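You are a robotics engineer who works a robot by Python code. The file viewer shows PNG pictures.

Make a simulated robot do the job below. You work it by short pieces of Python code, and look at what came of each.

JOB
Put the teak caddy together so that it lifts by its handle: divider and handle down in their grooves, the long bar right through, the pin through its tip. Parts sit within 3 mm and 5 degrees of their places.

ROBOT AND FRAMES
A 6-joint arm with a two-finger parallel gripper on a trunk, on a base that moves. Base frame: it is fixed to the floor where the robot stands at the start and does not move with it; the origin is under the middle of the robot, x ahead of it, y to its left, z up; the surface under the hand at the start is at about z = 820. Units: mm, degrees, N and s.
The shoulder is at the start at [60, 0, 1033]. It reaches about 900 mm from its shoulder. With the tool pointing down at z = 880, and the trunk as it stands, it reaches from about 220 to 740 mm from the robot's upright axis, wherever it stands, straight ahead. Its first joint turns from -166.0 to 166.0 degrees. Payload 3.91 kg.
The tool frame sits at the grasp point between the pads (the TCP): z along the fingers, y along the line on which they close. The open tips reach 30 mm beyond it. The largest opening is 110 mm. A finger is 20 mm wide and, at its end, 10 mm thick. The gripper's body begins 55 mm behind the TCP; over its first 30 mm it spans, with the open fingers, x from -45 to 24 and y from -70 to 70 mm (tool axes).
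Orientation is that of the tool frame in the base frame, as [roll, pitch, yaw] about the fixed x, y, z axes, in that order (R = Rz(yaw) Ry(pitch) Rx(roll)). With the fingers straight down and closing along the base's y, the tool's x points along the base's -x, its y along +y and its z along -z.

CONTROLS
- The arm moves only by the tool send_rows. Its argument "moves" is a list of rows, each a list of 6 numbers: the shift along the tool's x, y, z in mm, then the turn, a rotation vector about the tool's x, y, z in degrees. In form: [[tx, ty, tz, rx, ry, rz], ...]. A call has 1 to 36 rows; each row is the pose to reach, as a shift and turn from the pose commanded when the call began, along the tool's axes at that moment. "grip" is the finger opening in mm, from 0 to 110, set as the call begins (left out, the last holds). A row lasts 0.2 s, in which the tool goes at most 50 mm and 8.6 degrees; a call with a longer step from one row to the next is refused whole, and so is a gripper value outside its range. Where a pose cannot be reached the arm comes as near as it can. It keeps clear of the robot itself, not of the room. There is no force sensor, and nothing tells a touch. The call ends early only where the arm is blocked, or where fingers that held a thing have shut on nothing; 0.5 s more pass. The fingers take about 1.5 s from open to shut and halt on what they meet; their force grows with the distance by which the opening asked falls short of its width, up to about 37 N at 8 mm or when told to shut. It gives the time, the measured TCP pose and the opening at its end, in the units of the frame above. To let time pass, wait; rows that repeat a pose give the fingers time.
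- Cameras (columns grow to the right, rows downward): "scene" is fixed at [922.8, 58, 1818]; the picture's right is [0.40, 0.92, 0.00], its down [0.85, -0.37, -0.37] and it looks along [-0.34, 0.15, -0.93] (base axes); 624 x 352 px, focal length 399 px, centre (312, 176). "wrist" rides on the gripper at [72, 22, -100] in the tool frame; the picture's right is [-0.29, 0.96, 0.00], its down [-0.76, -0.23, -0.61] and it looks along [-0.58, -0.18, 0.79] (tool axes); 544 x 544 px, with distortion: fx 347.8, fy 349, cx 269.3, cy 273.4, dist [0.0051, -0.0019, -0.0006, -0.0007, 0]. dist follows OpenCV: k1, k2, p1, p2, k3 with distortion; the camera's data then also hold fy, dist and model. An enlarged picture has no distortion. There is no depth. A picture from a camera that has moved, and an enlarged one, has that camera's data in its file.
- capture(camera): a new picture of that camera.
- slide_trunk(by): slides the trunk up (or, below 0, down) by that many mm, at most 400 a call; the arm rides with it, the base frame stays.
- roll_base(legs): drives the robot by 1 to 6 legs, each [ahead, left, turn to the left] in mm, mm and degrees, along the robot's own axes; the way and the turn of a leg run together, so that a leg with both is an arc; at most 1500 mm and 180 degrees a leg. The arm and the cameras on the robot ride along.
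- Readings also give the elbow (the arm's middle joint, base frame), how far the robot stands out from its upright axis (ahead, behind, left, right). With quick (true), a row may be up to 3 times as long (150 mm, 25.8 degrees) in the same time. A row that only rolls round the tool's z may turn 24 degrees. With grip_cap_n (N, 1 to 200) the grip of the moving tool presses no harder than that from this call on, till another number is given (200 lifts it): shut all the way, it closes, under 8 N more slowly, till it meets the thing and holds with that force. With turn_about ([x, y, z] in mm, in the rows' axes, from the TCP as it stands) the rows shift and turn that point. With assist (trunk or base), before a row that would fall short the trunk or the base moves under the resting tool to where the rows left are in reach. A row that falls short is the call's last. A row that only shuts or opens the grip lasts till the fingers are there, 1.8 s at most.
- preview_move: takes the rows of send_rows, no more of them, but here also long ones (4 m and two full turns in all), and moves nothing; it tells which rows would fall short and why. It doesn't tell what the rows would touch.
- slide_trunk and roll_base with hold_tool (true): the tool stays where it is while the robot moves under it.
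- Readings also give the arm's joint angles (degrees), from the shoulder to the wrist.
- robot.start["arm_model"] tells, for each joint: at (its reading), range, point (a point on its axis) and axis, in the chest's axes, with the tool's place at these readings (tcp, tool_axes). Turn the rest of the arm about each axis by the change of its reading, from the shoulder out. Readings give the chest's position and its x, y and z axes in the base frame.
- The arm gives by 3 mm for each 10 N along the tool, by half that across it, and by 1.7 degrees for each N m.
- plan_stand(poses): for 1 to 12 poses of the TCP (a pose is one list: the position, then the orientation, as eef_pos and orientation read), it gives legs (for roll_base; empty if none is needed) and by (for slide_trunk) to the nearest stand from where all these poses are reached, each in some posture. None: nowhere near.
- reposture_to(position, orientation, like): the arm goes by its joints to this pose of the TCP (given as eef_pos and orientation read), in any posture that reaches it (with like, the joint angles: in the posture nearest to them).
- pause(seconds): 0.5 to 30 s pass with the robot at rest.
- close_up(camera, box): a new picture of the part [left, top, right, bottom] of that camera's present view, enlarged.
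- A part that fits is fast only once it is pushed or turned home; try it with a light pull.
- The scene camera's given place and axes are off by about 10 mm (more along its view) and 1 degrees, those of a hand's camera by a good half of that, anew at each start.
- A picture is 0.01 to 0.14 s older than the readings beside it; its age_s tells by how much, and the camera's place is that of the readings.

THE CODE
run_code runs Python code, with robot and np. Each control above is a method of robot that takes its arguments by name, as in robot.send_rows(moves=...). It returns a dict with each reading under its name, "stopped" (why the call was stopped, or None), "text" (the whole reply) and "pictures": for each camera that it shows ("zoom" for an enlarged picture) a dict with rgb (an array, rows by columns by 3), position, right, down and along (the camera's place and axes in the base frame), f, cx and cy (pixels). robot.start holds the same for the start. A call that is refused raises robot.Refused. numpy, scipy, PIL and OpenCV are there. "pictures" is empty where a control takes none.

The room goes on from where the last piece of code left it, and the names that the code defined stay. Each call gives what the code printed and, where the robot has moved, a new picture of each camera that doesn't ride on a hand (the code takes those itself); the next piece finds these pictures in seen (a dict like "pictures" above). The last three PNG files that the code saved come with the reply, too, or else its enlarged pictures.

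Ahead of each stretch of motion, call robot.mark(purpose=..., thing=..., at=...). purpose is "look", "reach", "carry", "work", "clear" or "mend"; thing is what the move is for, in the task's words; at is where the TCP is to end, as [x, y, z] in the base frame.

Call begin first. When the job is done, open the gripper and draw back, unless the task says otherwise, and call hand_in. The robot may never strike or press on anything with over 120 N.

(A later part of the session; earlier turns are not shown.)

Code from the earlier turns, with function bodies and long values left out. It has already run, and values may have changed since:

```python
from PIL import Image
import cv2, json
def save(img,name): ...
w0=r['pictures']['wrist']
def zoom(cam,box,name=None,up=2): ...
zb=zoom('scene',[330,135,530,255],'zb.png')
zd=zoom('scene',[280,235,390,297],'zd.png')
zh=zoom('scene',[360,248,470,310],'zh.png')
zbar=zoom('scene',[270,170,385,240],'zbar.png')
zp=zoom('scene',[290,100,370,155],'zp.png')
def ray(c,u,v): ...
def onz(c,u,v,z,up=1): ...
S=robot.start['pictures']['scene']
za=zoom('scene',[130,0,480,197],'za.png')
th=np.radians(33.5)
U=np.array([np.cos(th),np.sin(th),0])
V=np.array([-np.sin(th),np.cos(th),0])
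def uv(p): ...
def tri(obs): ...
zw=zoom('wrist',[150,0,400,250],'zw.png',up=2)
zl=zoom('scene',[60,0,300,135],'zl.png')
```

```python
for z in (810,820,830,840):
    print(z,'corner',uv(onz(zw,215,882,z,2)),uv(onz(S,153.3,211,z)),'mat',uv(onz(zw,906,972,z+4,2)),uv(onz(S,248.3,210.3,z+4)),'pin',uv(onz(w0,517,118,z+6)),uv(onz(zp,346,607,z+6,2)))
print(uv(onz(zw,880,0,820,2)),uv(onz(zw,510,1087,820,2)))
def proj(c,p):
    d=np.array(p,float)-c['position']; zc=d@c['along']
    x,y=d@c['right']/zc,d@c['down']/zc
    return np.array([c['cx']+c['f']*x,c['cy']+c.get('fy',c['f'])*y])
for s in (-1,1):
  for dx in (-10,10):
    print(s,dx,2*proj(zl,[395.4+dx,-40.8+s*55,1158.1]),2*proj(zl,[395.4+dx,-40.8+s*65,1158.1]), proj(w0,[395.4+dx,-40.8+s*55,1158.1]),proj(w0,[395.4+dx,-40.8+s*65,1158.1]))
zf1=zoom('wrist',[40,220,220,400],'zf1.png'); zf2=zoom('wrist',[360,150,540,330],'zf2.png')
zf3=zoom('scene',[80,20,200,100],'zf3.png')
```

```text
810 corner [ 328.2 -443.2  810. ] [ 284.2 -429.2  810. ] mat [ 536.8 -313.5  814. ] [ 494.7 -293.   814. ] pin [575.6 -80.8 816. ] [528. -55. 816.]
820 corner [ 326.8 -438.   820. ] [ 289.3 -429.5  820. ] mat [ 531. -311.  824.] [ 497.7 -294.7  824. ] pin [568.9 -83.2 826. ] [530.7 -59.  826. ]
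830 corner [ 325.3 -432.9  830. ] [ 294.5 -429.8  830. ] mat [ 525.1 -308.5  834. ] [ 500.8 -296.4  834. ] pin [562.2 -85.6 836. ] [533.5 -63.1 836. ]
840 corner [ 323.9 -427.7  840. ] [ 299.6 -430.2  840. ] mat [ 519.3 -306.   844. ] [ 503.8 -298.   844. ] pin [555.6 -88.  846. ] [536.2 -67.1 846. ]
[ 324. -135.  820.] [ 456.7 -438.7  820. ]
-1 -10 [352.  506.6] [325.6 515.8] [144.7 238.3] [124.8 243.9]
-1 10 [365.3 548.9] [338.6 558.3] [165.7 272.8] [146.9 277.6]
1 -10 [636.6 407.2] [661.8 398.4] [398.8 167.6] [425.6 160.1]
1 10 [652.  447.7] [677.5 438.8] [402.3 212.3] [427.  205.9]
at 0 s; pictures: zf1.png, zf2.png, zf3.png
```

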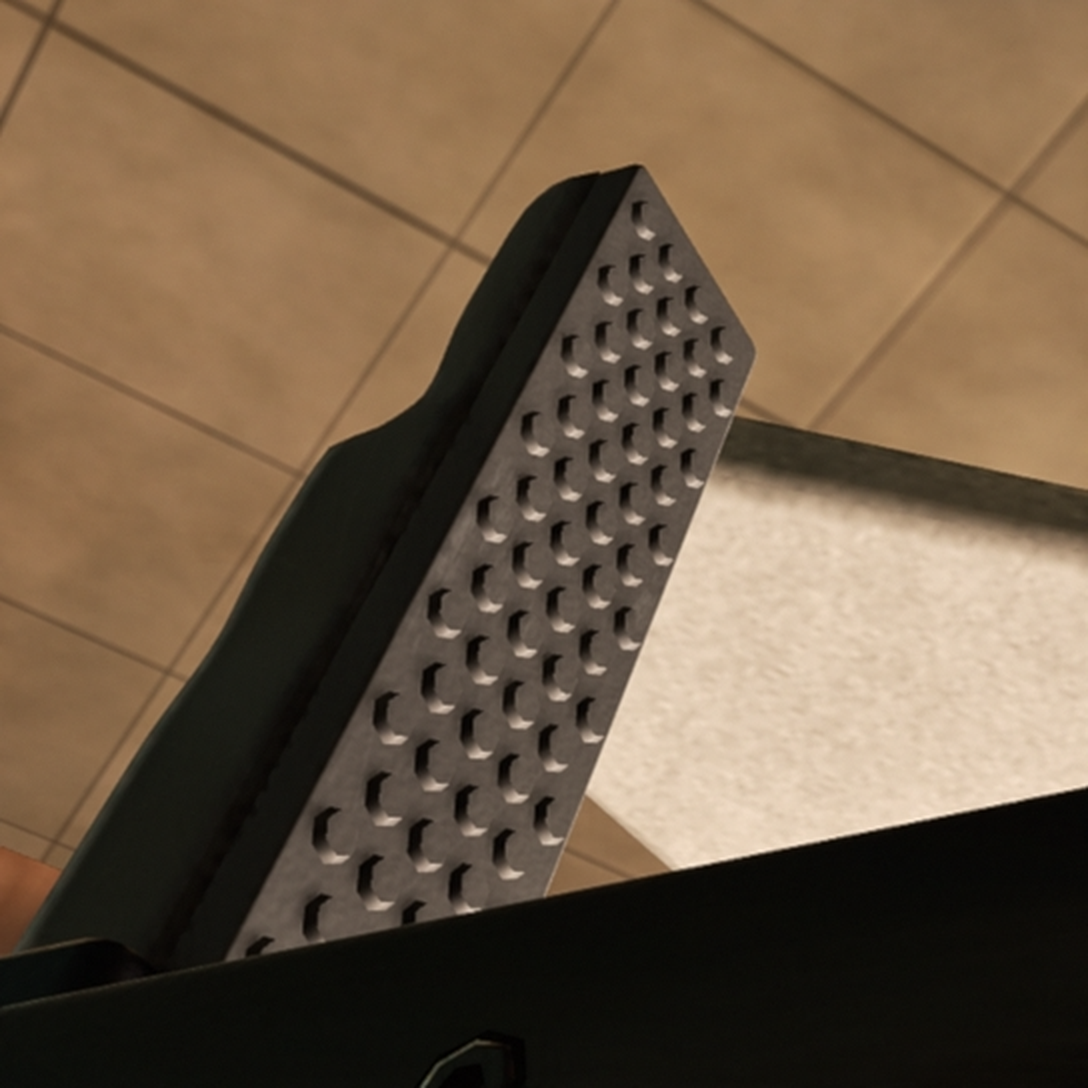

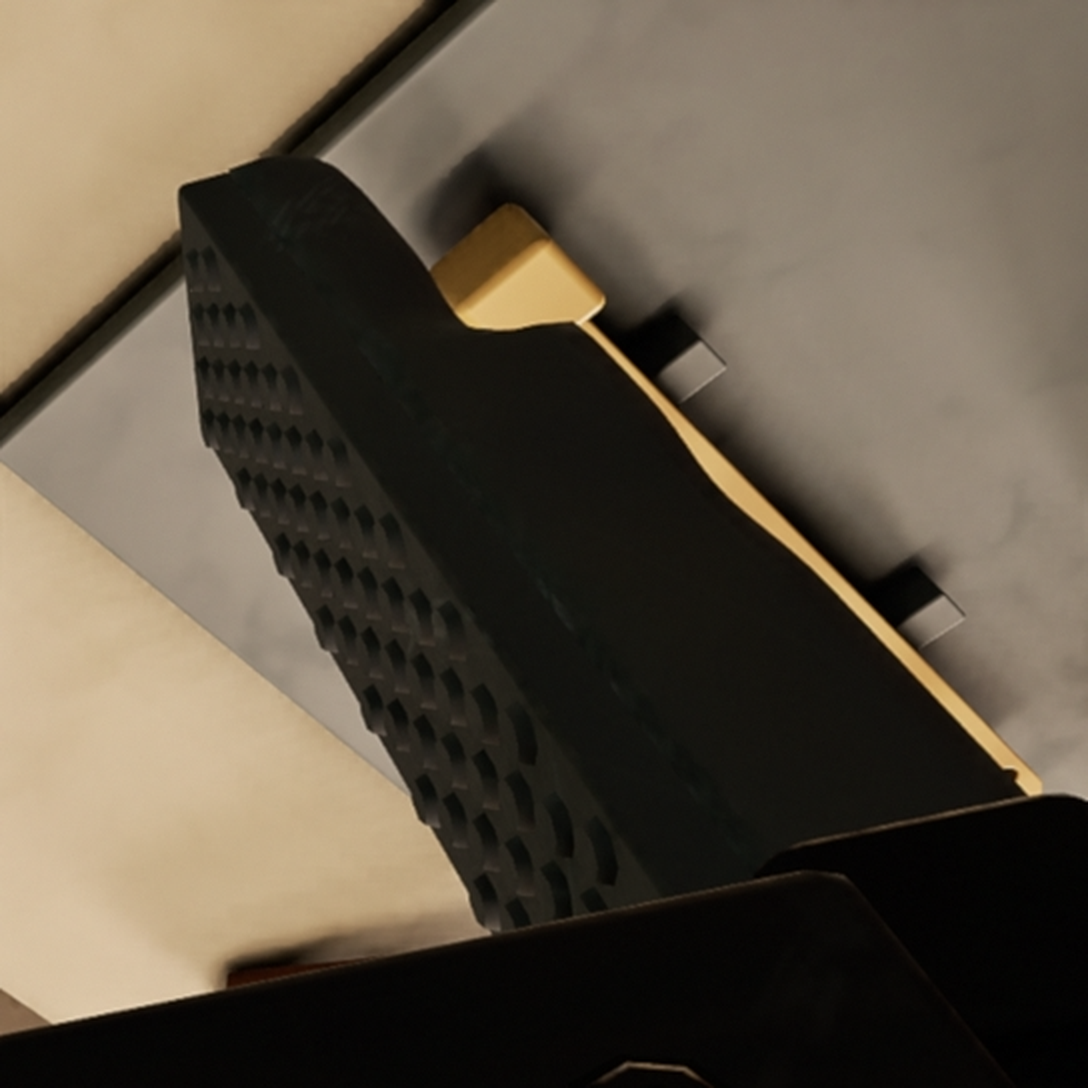

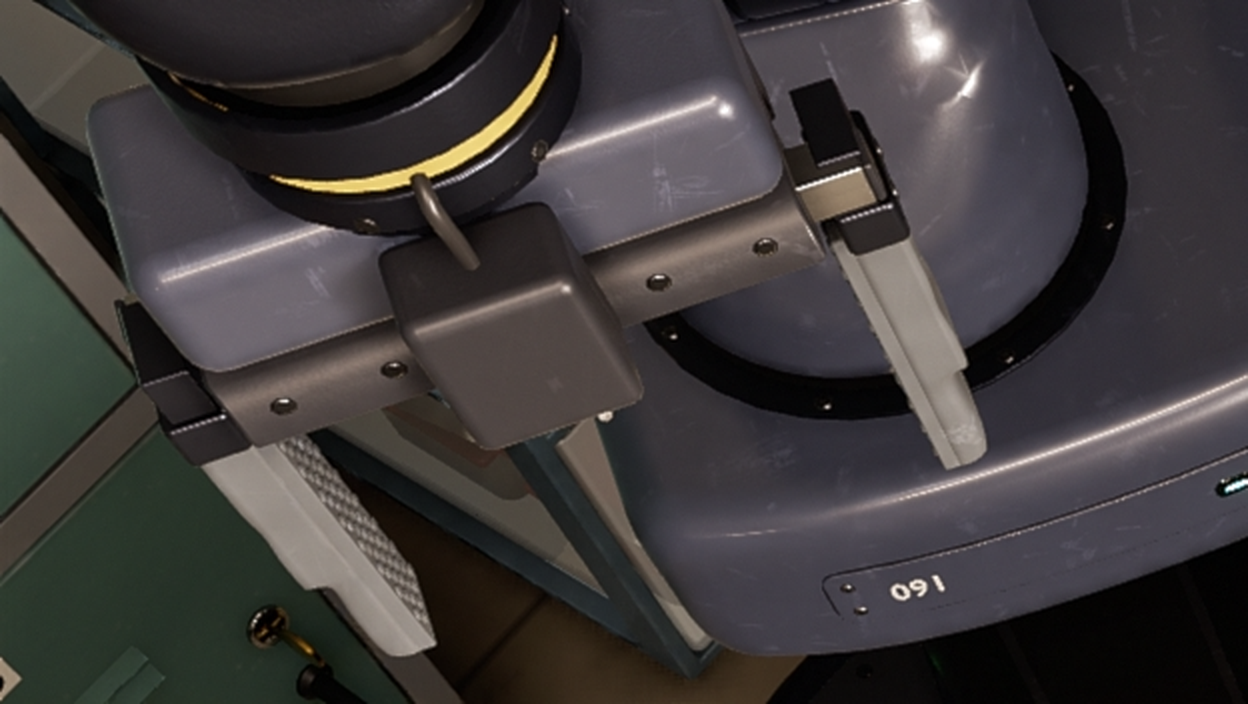

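```python
from scipy.spatial.transform import Rotation as Rot
from scipy.optimize import least_squares
def Rof(o): return Rot.from_euler('xyz',o,degrees=True).as_matrix()
def camR(c):
    M=np.array([c['right'],c['down'],c['along']],float).T
    u,_,vt=np.linalg.svd(M); return u@vt
def corr(c,x):
    R=camR(c); R2=R@Rot.from_rotvec(np.radians(x[3:6])).as_matrix()
    d={k:v for k,v in c.items()}; d['position']=np.array(c['position'],float)+R@x[:3]
    d['right'],d['down'],d['along']=R2.T; return d
def proj(c,p):
    p=np.asarray(p,float); d=p-c['position']; zc=d@c['along']
    x,y=d@c['right']/zc,d@c['down']/zc
    if 'dist' in c:
        k1,k2,p1,p2,k3=c['dist']; r2=x*x+y*y; g=1+k1*r2+k2*r2*r2
        x,y=x*g+2*p1*x*y+p2*(r2+2*x*x),y*g+p1*(r2+2*y*y)+2*p2*x*y
    return np.stack([c['cx']+c['f']*x,c['cy']+c.get('fy',c['f'])*y],-1)
P0=np.array(robot.start['eef_pos']);R0=Rof(robot.start['orientation'])
ft=lambda x,y:P0+R0@np.array([x,y,30])
fixed=[('w',zf1,(640,165),ft(10,-55.5)),('w',zf1,(755,352),ft(-10,-55.5)),('w',zf2,(180,190),ft(10,55.5)),('w',zf2,(207,445),ft(-10,55.5)),
 ('s',zf3,(436,645),ft(-10,-55.5)),('s',zf3,(412,565),ft(10,-55.5)),('s',zf3,(946,469),ft(-10,55.5))]
pairs=[((zw,215/2,882/2),(S,153.3,211),0),((zw,906/2,972/2),(S,248.3,210.3),5),((w0,517,118),(zp,173,303),8),((zf2,725/2,368/2),(zbar,464/2,195/2),None),((zf2,965/2,615/2),(zbar,847/2,426/2),None)]
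def res(x):
    xs,xw,zt=x[:6],x[6:12],x[12]; r=[]
    for k,c,px,p in fixed:
        o,d=ray(corr(c,xw if k=='w' else xs),px[0]/2,px[1]/2); r+=list(np.cross(p-o,d)/1.0)
    for i,(a,b,h) in enumerate(pairs):
        p=x[13+3*i:16+3*i]
        for (c,u_,v_),xx in ((a,xw),(b,xs)):
            o,d=ray(corr(c,xx),u_,v_); r+=list(np.cross(p-o,d)/1.5)
        if h is not None: r.append((p[2]-zt-h)/2)
    r+=list(xs/[10,10,20,1,1,1])+list(xw/[5,5,8,.6,.6,.6])+[(zt-820)/8]
    return np.array(r)
x0=np.r_[np.zeros(12),820,np.concatenate([onz(*a,825) for a,b,h in pairs])]
s=least_squares(res,x0); np.set_printoptions(precision=2,suppress=True); print(s.x,s.cost)
XS,XW=s.x[:6],s.x[6:12]; zt=s.x[12]
cs=lambda c:corr(c,XS)
print('table',[onz(cs(S),*p,zt) for p in [(276.3,59.3),(153.3,211),(624,249),(358,352)]])
print('table',[uv(onz(cs(S),*p,zt)) for p in [(276.3,59.3),(153.3,211),(624,249),(358,352)]])
print('mat',[uv(onz(cs(S),*p,zt+5)) for p in [(330,95.5),(248.3,210.3),(448,337),(514.5,197)]])
print('box bottom',[uv(onz(cs(zb),*p,zt+5,2)) for p in [(254,435),(658,676)]])
for z in (50,60,70): print('box top',z,[uv(onz(cs(zb),*p,zt+5+z,2)) for p in [(491,41),(898,264),(699,652),(272,400)]])
print('div',[uv(onz(cs(zd),*p,zt+45,2)) for p in [(170,535),(191,586),(984,242),(961,192)]])
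print('handle',[uv(onz(cs(zh),*p,zt+5,2)) for p in [(191,205),(523,413),(585,447),(925,664)]])
print('bar',[uv(onz(cs(zbar),*p,zt+30,2)) for p in [(222,115),(975,580),(1020,610)]])
print('pin',[uv(onz(cs(zp),*p,zt+12,2)) for p in [(435,440),(392,520),(346,603)]])
for p in [(305,13),(449,86),(455,88),(607,168),(136,120)]: print(uv(onz(cs(S),*p,0)))
print(uv(onz(cs(zl),455,503,0,2)))
```

```text
[   1.39    4.47   16.85   -1.05    0.7    -0.17    2.11   -3.16   -6.77
    0.07   -0.17   -0.49  821.47  509.73 -184.46  820.71  606.75   36.14
  826.38  509.48  244.6   830.42  624.46  203.38  841.85  717.24  266.77
  840.59] 3.9993248816296347
table [array([204.66, 274.91, 821.47]), array([ 510.66, -184.2 ,  821.47]), array([1071.72,  853.82,  821.47]), array([1014.32,  145.77,  821.47])]
table [array([322.4 , 116.28, 821.47]), array([ 324.17, -435.45,  821.47]), array([1364.95,  120.47,  821.47]), array([ 926.28, -438.29,  821.47])]
mat [array([522.2 ,  94.64, 826.47]), array([ 526.11, -304.54,  826.47]), array([1082.62, -300.81,  826.47]), array([1081.39,   96.48,  826.47])]
box bottom [array([ 776.92, -138.89,  826.47]), array([ 971.08, -137.87,  826.47])]
box top 50 [array([776.34,  57.  , 876.47]), array([970.39,  58.36, 876.47]), array([ 971.9 , -136.83,  876.47]), array([ 776.97, -138.22,  876.47])]
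box top 60 [array([776.61,  51.42, 886.47]), array([968.56,  52.77, 886.47]), array([ 970.05, -140.31,  886.47]), array([ 777.23, -141.68,  886.47])]
box top 70 [array([776.89,  45.85, 896.47]), array([966.73,  47.18, 896.47]), array([ 968.21, -143.79,  896.47]), array([ 777.5 , -145.14,  896.47])]
div [array([ 726.  , -390.7 ,  866.47]), array([ 735.  , -396.69,  866.47]), array([ 834.44, -251.41,  866.47]), array([ 825.32, -245.07,  866.47])]
handle [array([ 868.03, -249.63,  826.47]), array([ 947.72, -249.42,  826.47]), array([ 961.88, -248.51,  826.47]), array([1040.97, -249.03,  826.47])]
bar [array([ 571.97, -193.18,  851.47]), array([ 791.57, -193.69,  851.47]), array([ 804.41, -194.19,  851.47])]
pin [array([554.89, -34.94, 833.47]), array([557.37, -55.66, 833.47]), array([559.68, -77.04, 833.47])]
[-123.08  951.74    0.  ]
[784.94 959.57   0.  ]
[817.18 965.76   0.  ]
[1645.85  956.98    0.  ]
[-464.67  -97.38    0.  ]
[-506.5    38.63    0.  ]
at 0 s; pictures: none, as the robot has not moved
```

```python
def W(u,v,z): return u*U+v*V+np.array([0,0,z])
h0=np.radians(-0.3-33.5); turn=np.radians(-90)-h0
def body(d,h): return np.array([np.cos(h)*d[0]+np.sin(h)*d[1],-np.sin(h)*d[0]+np.cos(h)*d[1]])
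l1=body([-6,200],h0)
ch=np.array([258,272.]); L=np.linalg.norm(ch)*(turn/2)/np.sin(turn/2)
l2=body(ch/np.linalg.norm(ch)*L,h0+turn/2)
l3=body([790-252,440-472],np.radians(-90))
legs=[[l1[0],l1[1],0],[l2[0],l2[1],np.degrees(turn)],[l3[0],l3[1],0]]
legs=[[float(round(a,1)) for a in l] for l in legs]; print(legs)
robot.mark(purpose='reach',thing='divider',at=[float(a) for a in W(749,45,1188)])
r=robot.roll_base(legs=legs); print(r['text']); last=r
b=r['robot x, y, heading']; print(uv(np.array([b[0],b[1],0])),uv(np.array(r['eef_pos'])))
r=robot.capture(camera='wrist'); w1=r['pictures']['wrist']; Image.fromarray(w1['rgb']).resize((1088,1088),Image.LANCZOS).save('w1.png')
```

```text
[[-116.2, 162.9, 0.0], [-123.3, 370.4, -56.2], [32.0, 538.0, 0.0]]
clock: 6.8
eef_pos: [600.3, 455.0, 1189.8]
orientation: [-180.0, 0.0, 123.9]
opening: 109.9
joint angles: [7.0, 4.8, 0.0, 80.7, 0.0, 94.5, -6.9]
elbow: [449.7, 753.9, 1399.5]
trunk travel left (down, up): [-473.0, 117.0]
robot x, y, heading: [418.5, 802.9, -56.3]
stands out: [440.0, 296.0, 296.0, 296.0]
chest position: [413.1, 805.7, 1033.0]
chest axes: [[0.5569, -0.8306, -0.0002], [0.8306, 0.5569, -0.0001], [0.0002, -0.0001, 1.0]]
[792.13 438.54   0.  ] [ 751.71   48.09 1189.8 ]
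at 7 s; pictures: scene, w1.png
```

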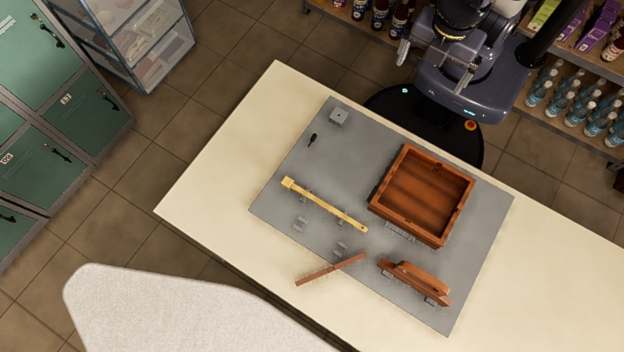

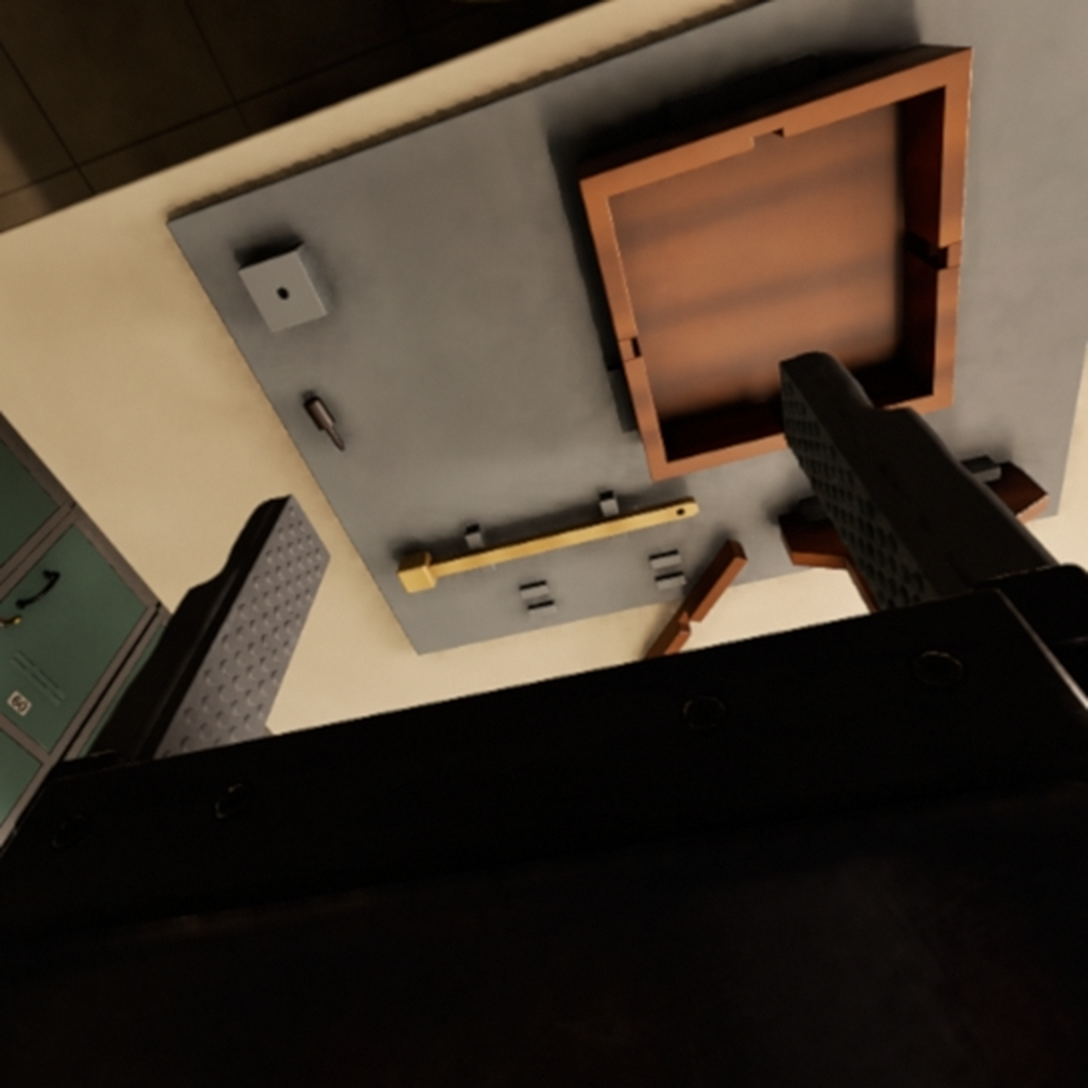

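```python
for rr,c in ((robot.start,w0),(last,w1)):
    R=Rof(rr['orientation']);P=np.array(rr['eef_pos'])
    print(R.T@(c['position']-P),np.round(Rot.from_matrix(R.T@camR(c)).as_rotvec(degrees=True),3))
def mosaic(cam,box,k):
    # one undistorted picture of box at k times, stitched from enlarged tiles
    Wd,Hd=(544,544) if cam=='wrist' else (624,352)
    tw,thh=Wd/k,Hd/k
    nx=int(np.ceil((box[2]-box[0]-8)/(tw-8))); ny=int(np.ceil((box[3]-box[1]-8)/(thh-8)))
    xs_=np.linspace(box[0],max(box[0],box[2]-tw),max(nx,1)); ys_=np.linspace(box[1],max(box[1],box[3]-thh),max(ny,1))
    tiles=[]
    for y in ys_:
        for x in xs_:
            x=int(round(x));y=int(round(y))
            tiles.append(robot.close_up(camera=cam,box=[x,y,min(Wd,x+int(round(tw))),min(Hd,y+int(round(thh)))])['pictures']['zoom'])
    f0,cx0,cy0=(347.8,269.3,273.4) if cam=='wrist' else (398.6,312,176)
    c={kk:tiles[0][kk] for kk in ('position','right','down','along')}
    c['f']=f0*k;c['cx']=(cx0-box[0])*k;c['cy']=(cy0-box[1])*k
    w_,h_=int((box[2]-box[0])*k),int((box[3]-box[1])*k)
    acc=np.zeros((h_,w_,3),np.float32);ws=np.zeros((h_,w_),np.float32)
    yy,xx=np.mgrid[0:Hd,0:Wd]; wt=np.clip(np.minimum(np.minimum(xx,Wd-1-xx),np.minimum(yy,Hd-1-yy))-1,0.001,30).astype(np.float32)
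    for t in tiles:
        s_=c['f']/t['f']; M=np.array([[s_,0,c['cx']-.5-s_*(t['cx']-.5)],[0,s_,c['cy']-.5-s_*(t['cy']-.5)]])
        im=cv2.warpAffine(t['rgb'].astype(np.float32),M,(w_,h_),flags=cv2.INTER_CUBIC,borderMode=cv2.BORDER_REPLICATE); ww=cv2.warpAffine(wt,M,(w_,h_))
        acc+=im*ww[...,None];ws+=ww
    c['rgb']=np.clip(acc/np.maximum(ws,1e-6)[...,None],0,255).astype(np.uint8); c['cam']=cam; c['tiles']=[{kk:t[kk] for kk in ('f','cx','cy','position')} for t in tiles]
    return c
def gam(im,g=0.7): return (255*(im/255.)**g).astype(np.uint8)
def crop(c,box,name,up=1,g=0.75):
    im=Image.fromarray(gam(c['rgb'],g)).crop(box); im=im.resize((int(im.width*up),int(im.height*up)),Image.LANCZOS); im.save(name)
M1=mosaic('wrist',[70,0,544,345],4); M1['rd']=last
print(M1['rgb'].shape,M1['tiles'][:3])
MS=mosaic('scene',[240,88,524,345],6); print(MS['rgb'].shape,MS['tiles'][:3])
MSf=mosaic('scene',[385,20,490,100],6)
crop(M1,(820,40,1720,1040),'a.png',1.2); crop(M1,(450,860,1890,1380),'b.png',1); crop(MSf,(0,0,630,480),'c.png',2)
```

```text
[  71.9    21.32 -101.64] [-25.85 -34.73 102.58]
[ 70.79  19.26 -99.8 ] [-25.75 -34.89 102.62]
(1380, 1896, 3) [{'f': 1395.0, 'cx': 796.1, 'cy': 1089.5, 'position': array([ 576.8,  524.5, 1289.6])}, {'f': 1393.4, 'cx': 344.9, 'cy': 1089.3, 'position': array([ 576.8,  524.5, 1289.6])}, {'f': 1393.4, 'cx': -103.2, 'cy': 1089.5, 'position': array([ 576.8,  524.5, 1289.6])}]
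(1542, 1704, 3) [{'f': 2378.3, 'cx': 431.3, 'cy': 525.0, 'position': array([ 922.8,   58. , 1818. ])}, {'f': 2378.3, 'cx': -105.6, 'cy': 525.0, 'position': array([ 922.8,   58. , 1818. ])}, {'f': 2378.3, 'cx': -642.6, 'cy': 525.0, 'position': array([ 922.8,   58. , 1818. ])}]
at 7 s; pictures: a.png, b.png, c.png
```

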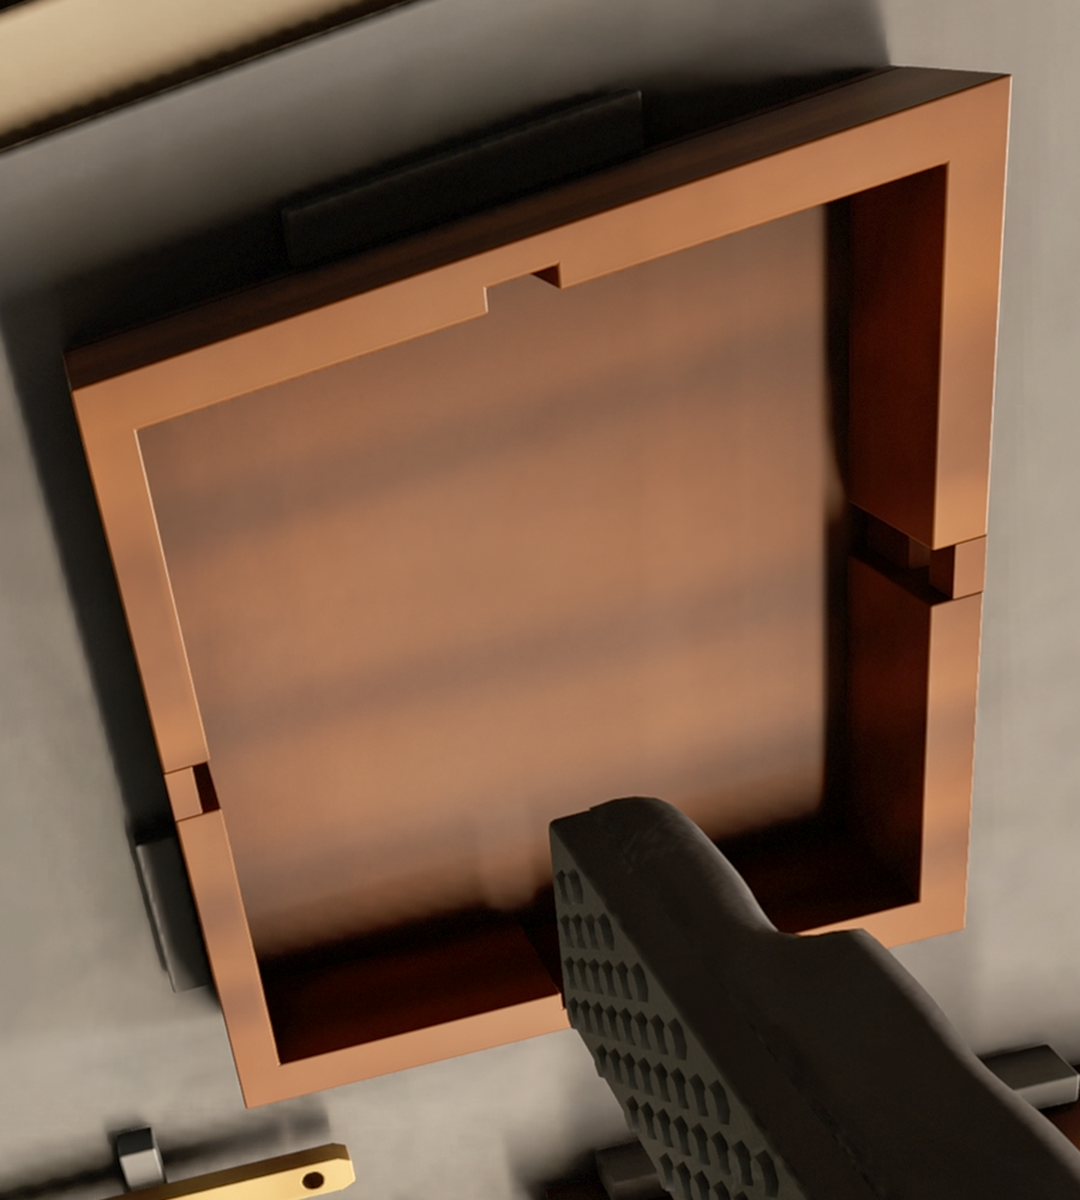

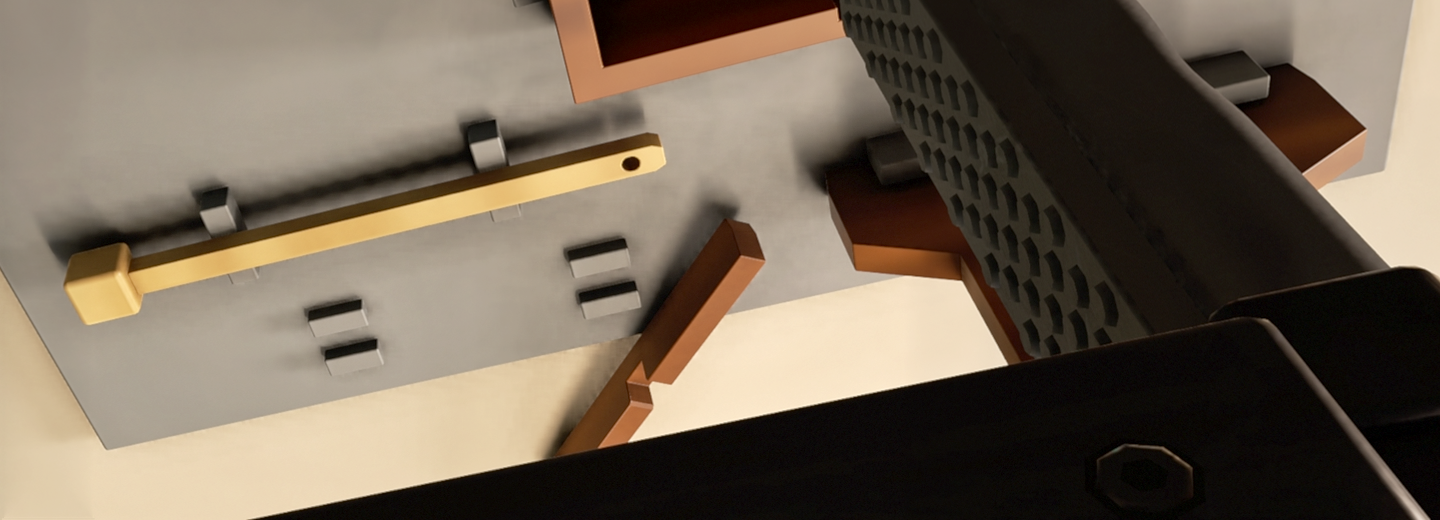

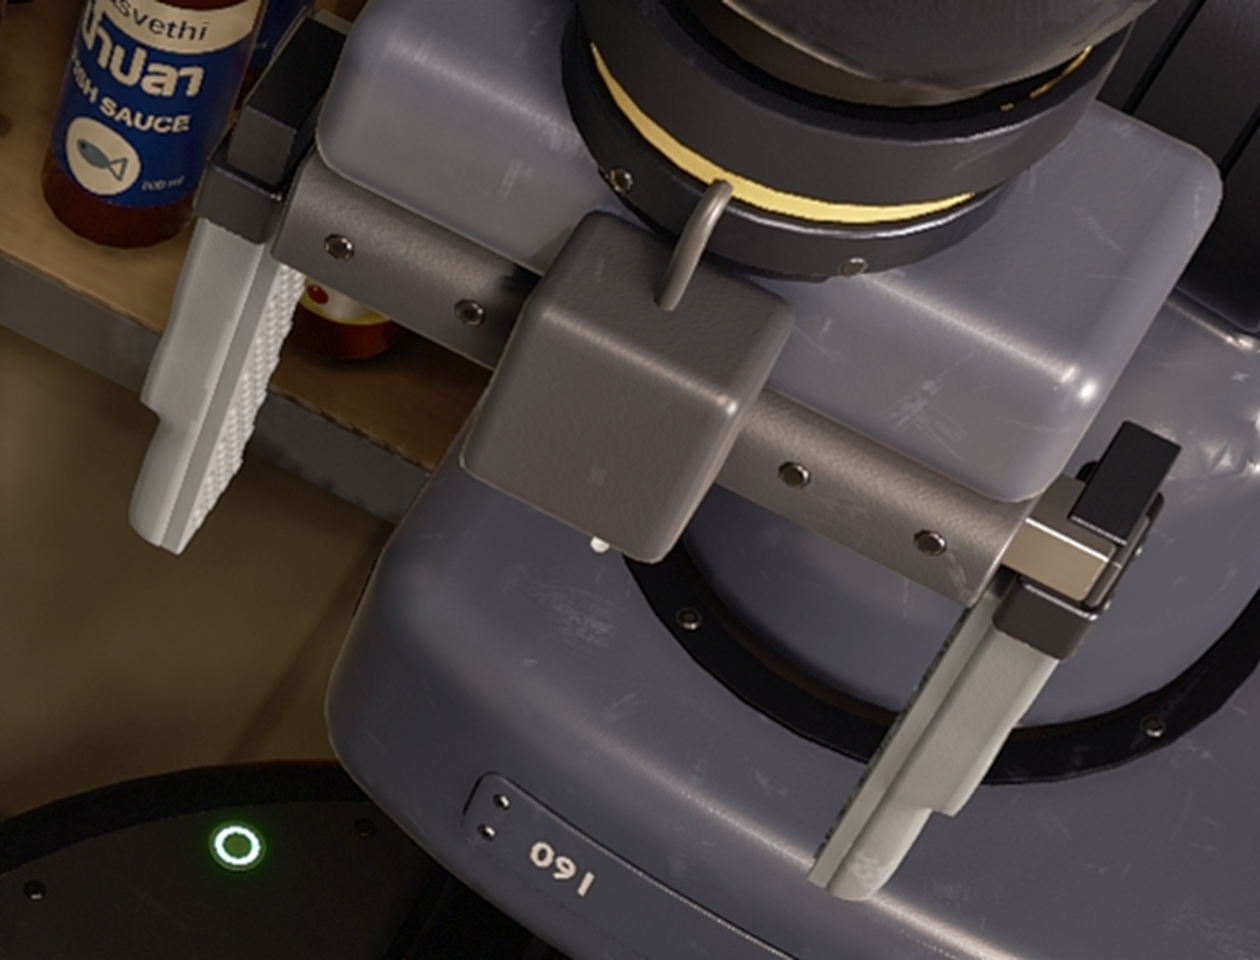

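```python
crop(MS,(720,290,1460,1010),'a.png',1.5); crop(MS,(280,900,1320,1542),'b.png',1.5); crop(M1,(0,380,640,1000),'c.png',1.5)
```

```text
at 7 s; pictures: a.png, b.png, c.png
```

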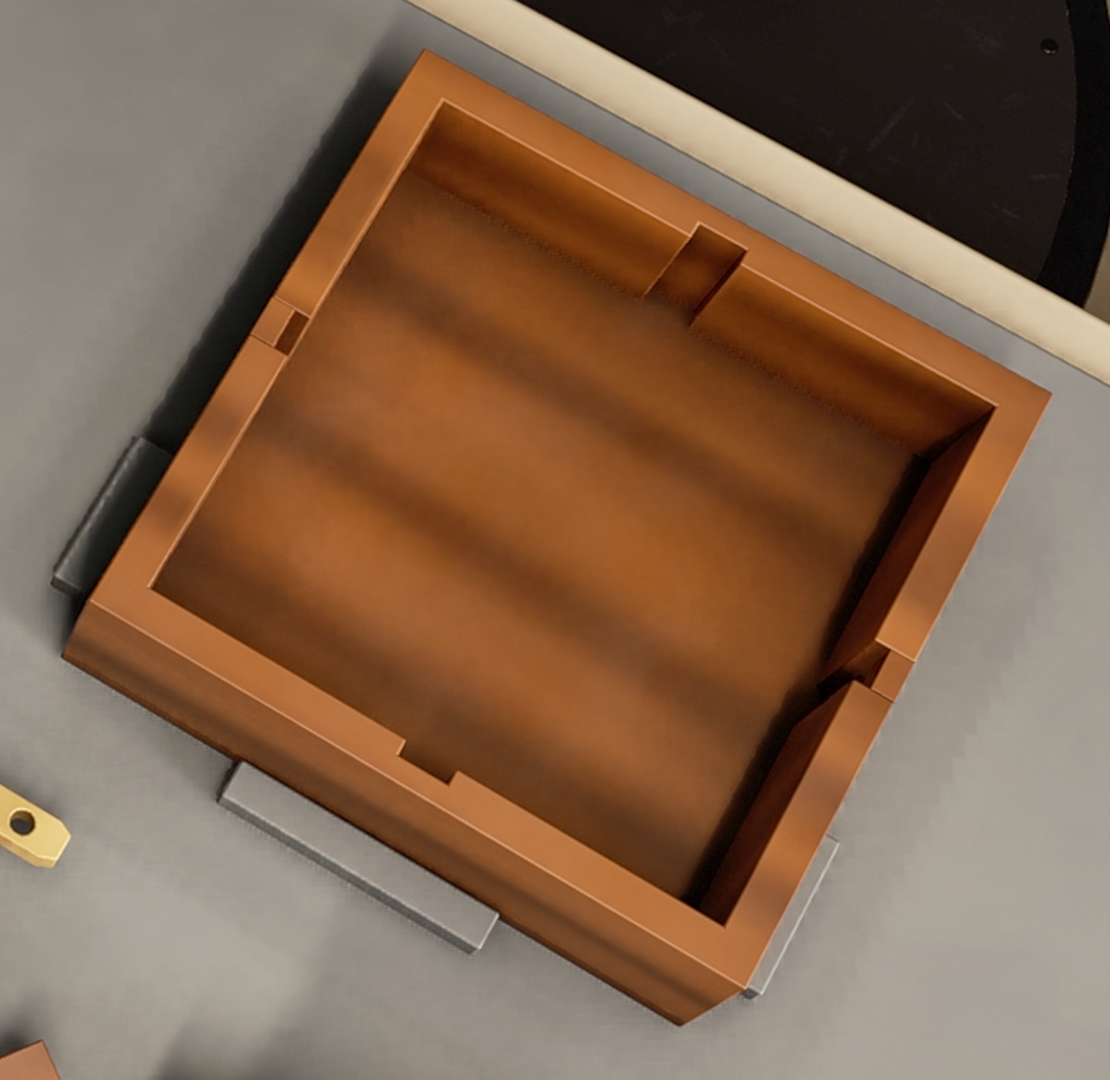

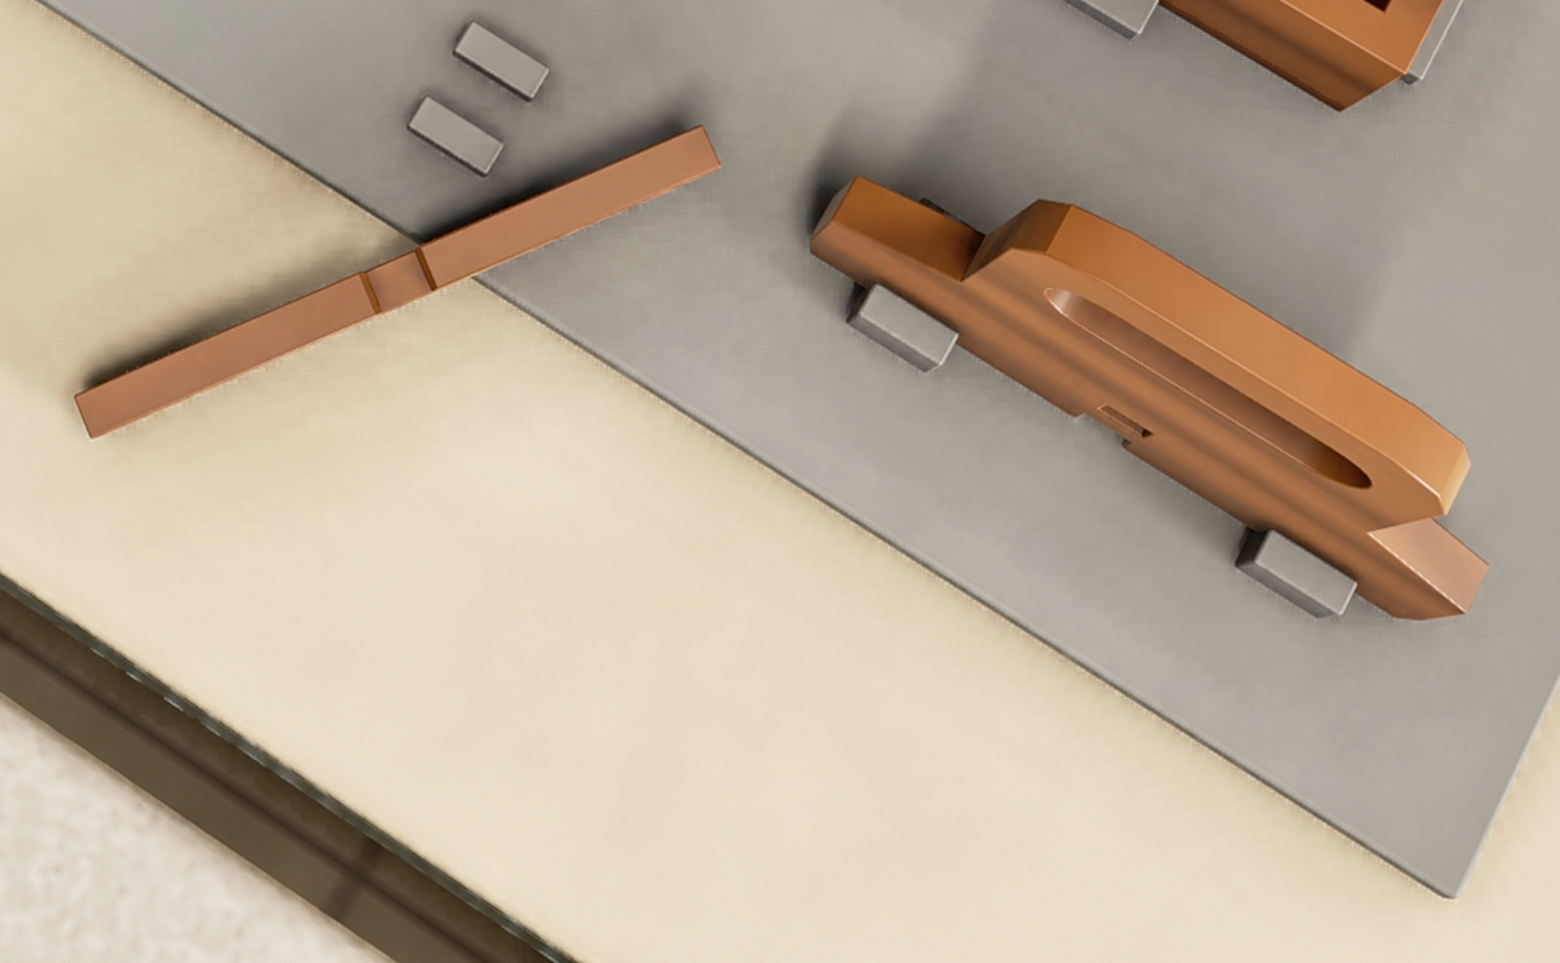

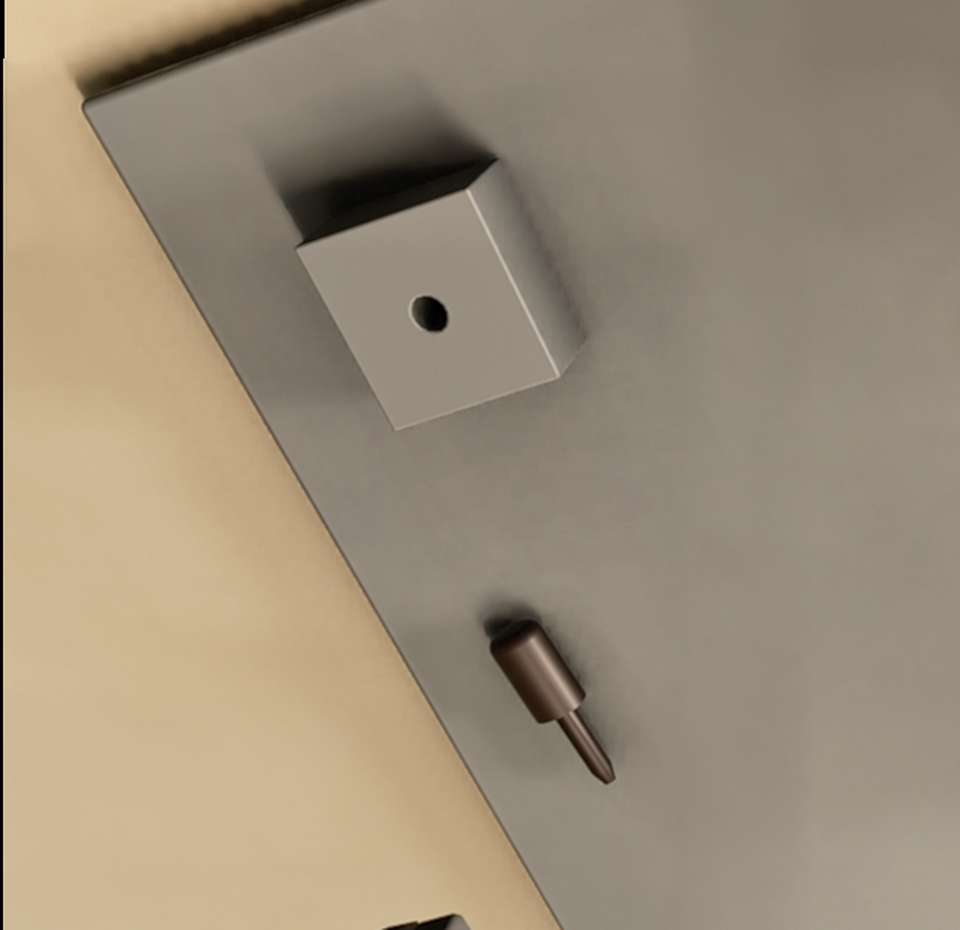

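```python
# nominal mount (tool <- camera), from the start readings
_al=np.array([-0.5821,-0.1768,0.7937]);_al/=np.linalg.norm(_al); _ri=np.array([_al[1],-_al[0],0]);_ri/=np.linalg.norm(_ri)
RM=np.array([_ri,np.cross(_al,_ri),_al]).T; PM=np.array([71.8,21.8,-100.3])
def toolpose(c):
    R=camR(c)@RM.T; return np.array(c['position'])-R@PM,R
for c in (w0,w1): P,R=toolpose(c); print(P,Rot.from_matrix(R).as_euler('xyz',degrees=True))
TW=np.array([U,V,[0,0,1]]).T   # table frame -> base
OBS=[]  # (kind, cam, name, px, sigma_px, toolpose or None)
def add(kind,c,d,off=(0,0),up=1,sig=1.2,tp=None):
    for n,p in d.items(): OBS.append((kind,c,n,np.array(p)/up+np.array(off)+0.5/up,sig,tp))
add('s',MS,dict(o_mp=(424,48),o_pp=(1051,395),o_pm=(745,989),o_mm=(89,599),i_mp=(442,99),i_pp=(996,406),i_pm=(726,926),i_mm=(150,587),
  hp_im=(691,236),hp_bm=(698,222),hp_bp=(748,249),hp_ip=(741,264),hm_im=(405,740),hm_bm=(397,755),hm_bp=(449,785),hm_ip=(457,770),
  dm_ip=(309,317),dm_bp=(295,310),dm_bm=(274,347),dm_im=(288,356),dp_ip=(876,641),dp_bp=(891,650),dp_bm=(871,688),dp_im=(855,680),
  b_mm=(61,656),b_pm=(682,1026),barhole=(22,822)),(720,290),1.5)
add('w',M1,dict(o_mp=(72,390),o_pp=(1011,75),o_pm=(965,928),o_mm=(246,1107),i_mp=(136,430),i_pp=(948,162),i_pm=(920,902),i_mm=(279,1064),
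  hp_im=(486,313),hp_bm=(485,287),hp_bp=(560,263),hp_ip=(561,288),dm_ip=(209,761),dm_bp=(192,766),dm_bm=(202,813),dm_im=(220,809),
  dp_ip=(934,549),dp_bp=(955,544),dp_bm=(953,598),dp_im=(931,604),barhole=(314,1180),b_pp=(890,66)),(820,40),1.2)
add('s',zp,dict(s_mp=(708,81),s_pp=(866,168),s_pm=(770,306),s_mm=(611,217),s_h=(738,191),sb_pm=(762,361)),up=2)
add('w',M1,dict(s_mp=(297,247),s_pp=(468,189),s_pm=(559,376),s_mm=(396,430),s_h=(428,313),sb_pm=(584,343),sb_pp=(497,157)),(0,380),1.5)
add('s',MS,dict(va=(702,125),vb=(721,165),n1a=(420,246),n1b=(438,286),n2a=(360,273),n2b=(376,314),m_pm=(1455,897)),(280,900),1.5)
add('w',M1,dict(va=(742,256),vb=(765,260),n1a=(647,380),n1b=(670,384),n2a=(630,402),n2b=(653,405),m_pm=(1385,171),m_mm=(107,449)),(450,860),1,1.6)
add('w',zw,dict(m_mm=(906,972),t_mm=(215,882)),up=2,sig=2)
add('s',S,dict(m_mm=(745,630),t_mm=(459,633)),up=3,sig=0.6)
add('w',zf2,dict(r1=(725,368),r2=(965,615)),up=2); add('s',zbar,dict(r1=(464,195),r2=(847,426)),up=2)
add('w',M1,dict(r1=(226,204),r2=(498,139)),(450,860),1,2)
T0,T1=toolpose(w0),toolpose(w1)
add('s',zf3,dict(T_s1=(283,404),T_s2=(393,369),T_s3=(658,282),T_s4=(765,246)),up=2,tp=T0)
add('s',MSf,dict(T_s1=(339,246),T_s2=(469,311),T_s3=(793,474),T_s4=(930,542)),up=2,tp=T1)
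add('s',zf3,dict(T_mm=(436,645),T_mp=(946,469)),up=2,tp=T0,sig=2)
add('s',MSf,dict(T_mm=(180,555),T_mp=(809,878)),up=2,tp=T1,sig=2)
add('w',zf1,dict(T_pm=(640,165),T_mm=(755,352)),up=2,tp=T0,sig=2); add('w',zf2,dict(T_pp=(180,190),T_mp=(207,445)),up=2,tp=T0,sig=2)
def constraints(p):
    r=[]
    rim=[n for n in p if n[:2] in('o_','i_') or n[:3] in('hp_','hm_','dm_','dp_')]
    for grp,sg in ((rim,.15),([n for n in p if n[:2]=='s_'],.15),([n for n in p if n[:2] in('m_','b_') or n[:3]=='sb_'],.4)):
        zs_=np.array([p[n][2] for n in grp]); r+=list((zs_-zs_.mean())/sg)
    for n in p:
        if n[:2]=='b_': r+=list((p[n]-p['o_'+n[2:]])[:2]/.2)
        if n[:3]=='sb_': r+=list((p[n]-p['s_'+n[3:]])[:2]/.2)
    a,b=p['o_pp']-p['o_mm'],p['o_pm']-p['o_mp']; r.append((np.linalg.norm(a)-np.linalg.norm(b))/.2)
    r+=list((p['o_pp']+p['o_mm']-p['o_pm']-p['o_mp'])[:2]/.2)
    F=np.array([p['T_pm']*[1,-1,1],p['T_mm']*[-1,-1,1],p['T_pp'],p['T_mp']*[-1,1,1]]); m=F.mean(0)
    r+=list(((F-m)/.15).ravel())+list((m-[10,55.5,30])/[.5,.5,.7])
    r+=list((p['T_s1']*[1,-1,1]-p['T_s4'])/.2)+list((p['T_s2']*[1,-1,1]-p['T_s3'])/.2)
    return r
PT={}
def BA(verbose=True):
    global XS,XW,PT
    names=sorted({o[2] for o in OBS}); idx={n:i for i,n in enumerate(names)}
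    for n in names:
        if n in PT: continue
        rs=[]
        for k,c,nn,px,sg,tp in OBS:
            if nn==n:
                o,d=ray(corr(c,XS if k=='s' else XW),*px)
                if tp is not None: o,d=tp[1].T@(o-tp[0]),tp[1].T@d
                else: o,d=TW.T@o,TW.T@d
                rs.append((o,d))
        PT[n]=tri(rs)[0] if len(rs)>1 else rs[0][0]+rs[0][1]*(870-rs[0][0][2])/rs[0][1][2]
    groups={}
    for j,o in enumerate(OBS): groups.setdefault((id(o[1]),id(o[5])),[]).append(j)
    def res(x,split=False):
        Pn=x[12:].reshape(-1,3); out=np.zeros((len(OBS),2))
        for js in groups.values():
            k,c,_,_,_,tp=OBS[js[0]]; cc=corr(c,x[:6] if k=='s' else x[6:12])
            Q=Pn[[idx[OBS[j][2]] for j in js]]; Q=Q@TW.T if tp is None else Q@tp[1].T+tp[0]
            out[js]=(proj(cc,Q)-np.array([OBS[j][3] for j in js]))/np.array([OBS[j][4] for j in js])[:,None]
        if split: return out
        return np.r_[out.ravel(),constraints({n:Pn[idx[n]] for n in names}),x[:6]/[10,10,20,1,1,1],x[6:12]/[5,5,8,.6,.6,.6]]
    s=least_squares(res,np.r_[XS,XW,np.concatenate([PT[n] for n in names])],loss='soft_l1',f_scale=2,x_scale='jac')
    XS,XW=s.x[:6],s.x[6:12]; PT={n:s.x[12+3*i:15+3*i] for n,i in idx.items()}
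    sd=np.sqrt(np.diag(np.linalg.pinv(s.jac.T@s.jac))); e=res(s.x,True)
    print('XS',XS,sd[:6]);print('XW',XW,sd[6:12]);print('cost',s.cost,'rms',np.sqrt((e**2).mean()))
    for j in np.argsort(-np.linalg.norm(e,axis=1))[:6]: print('  worst',OBS[j][0],OBS[j][2],e[j])
    if verbose:
        for n in names: print(n,PT[n],sd[12+3*idx[n]:15+3*idx[n]])
BA()
```

```text
[ 395.32  -41.14 1189.42] [-179.97    0.01 -179.99]
[ 598.58  452.61 1189.36] [-179.93    0.03  123.82]
XS [ 3.24  1.76 17.98 -1.09  0.51 -0.4 ] [1.96 1.26 0.94 0.08 0.12 0.04]
XW [ 1.92 -1.95 -8.59  0.22 -0.24 -0.19] [0.27 0.58 0.85 0.13 0.06 0.08]
cost 18.424226424278547 rms 0.38936318884856846
  worst w T_mm [0.79 1.68]
  worst w sb_pm [ 0.67 -1.36]
  worst w T_mp [-0.43 -1.44]
  worst w m_mm [0.93 0.91]
  worst s o_pp [ 0.91 -0.63]
  worst s m_mm [-0.62 -0.83]
T_mm [ -9.84 -55.7   30.06] [0.23 0.26 0.71]
T_mp [-9.98 55.69 29.94] [0.22 0.25 0.71]
T_pm [  9.91 -55.66  30.01] [0.23 0.27 0.71]
T_pp [ 9.9  55.67 30.  ] [0.22 0.27 0.71]
T_s1 [-24.81 -45.65 -65.11] [3.07 0.35 3.39]
T_s2 [-25.51 -25.04 -65.78] [3.09 0.27 3.41]
T_s3 [-25.51  25.03 -65.77] [3.08 0.24 3.41]
T_s4 [-24.81  45.65 -65.11] [3.06 0.32 3.39]
b_mm [ 774.51 -139.83  832.74] [0.4  0.52 1.46]
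b_pm [ 967.34 -138.08  832.82] [0.55 0.51 1.46]
b_pp [965.43  54.36 832.61] [0.69 0.58 1.42]
barhole [ 789.85 -193.16  856.19] [0.46 0.57 1.54]
dm_bm [780.57 -50.04 887.8 ] [0.45 0.54 1.13]
dm_bp [780.5  -37.32 887.8 ] [0.45 0.54 1.13]
dm_im [785.13 -50.28 887.8 ] [0.45 0.54 1.13]
dm_ip [784.78 -37.19 887.81] [0.45 0.54 1.13]
dp_bm [959.94 -48.19 887.8 ] [0.57 0.52 1.13]
dp_bp [959.78 -35.7  887.79] [0.58 0.52 1.13]
dp_im [955.22 -48.31 887.78] [0.57 0.53 1.13]
dp_ip [955.28 -35.54 887.78] [0.58 0.53 1.13]
hm_bm [ 863.39 -132.79  887.8 ] [0.57 0.62 1.13]
hm_bp [ 878.61 -132.46  887.8 ] [0.58 0.63 1.13]
hm_im [ 863.23 -128.07  887.8 ] [0.58 0.63 1.13]
hm_ip [ 878.48 -127.76  887.8 ] [0.58 0.63 1.13]
hp_bm [861.66  47.1  887.8 ] [0.52 0.55 1.13]
hp_bp [877.13  47.13 887.81] [0.54 0.55 1.13]
hp_im [861.5   42.14 887.8 ] [0.52 0.55 1.13]
hp_ip [877.12  42.31 887.79] [0.53 0.54 1.13]
i_mm [ 786.17 -128.26  887.8 ] [0.43 0.55 1.14]
i_mp [784.49  41.22 887.8 ] [0.48 0.56 1.13]
i_pm [ 955.9  -126.83  887.83] [0.53 0.56 1.14]
i_pp [954.22  42.71 887.8 ] [0.63 0.54 1.13]
m_mm [ 524.71 -303.82  832.58] [0.83 1.01 1.47]
m_pm [1080.37 -299.32  832.65] [0.72 0.64 1.48]
n1a [ 777.83 -307.84  855.58] [0.48 0.57 1.81]
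n1b [ 787.08 -313.85  854.69] [0.49 0.57 1.83]
n2a [ 768.4  -321.77  852.69] [0.49 0.57 1.85]
n2b [ 777.53 -328.12  851.04] [0.49 0.57 1.87]
o_mm [ 774.51 -139.84  887.78] [0.37 0.5  1.14]
o_mp [772.8   52.72 887.78] [0.47 0.59 1.13]
o_pm [ 967.3  -138.13  887.82] [0.52 0.49 1.14]
o_pp [965.51  54.39 887.76] [0.65 0.54 1.13]
r1 [ 631.57 -175.28  845.65] [0.57 0.58 1.49]
r2 [ 743.05 -174.12  845.81] [0.57 0.57 1.6 ]
s_h [579.72  39.48 856.5 ] [0.62 0.7  1.28]
s_mm [560.74  19.35 856.51] [0.63 0.71 1.28]
s_mp [560.59  58.82 856.49] [0.65 0.73 1.28]
s_pm [599.6   19.72 856.5 ] [0.56 0.67 1.28]
s_pp [599.42  59.22 856.49] [0.6  0.7  1.28]
sb_pm [599.57  19.64 832.92] [0.57 0.69 1.43]
sb_pp [599.37  59.3  832.77] [0.62 0.71 1.45]
t_mm [ 321.75 -435.94  818.4 ] [1.22 1.37 3.  ]
va [ 823.61 -242.79  864.99] [0.49 0.57 1.66]
vb [ 832.75 -248.73  863.34] [0.48 0.57 1.67]
at 7 s; pictures: none, as the robot has not moved
```

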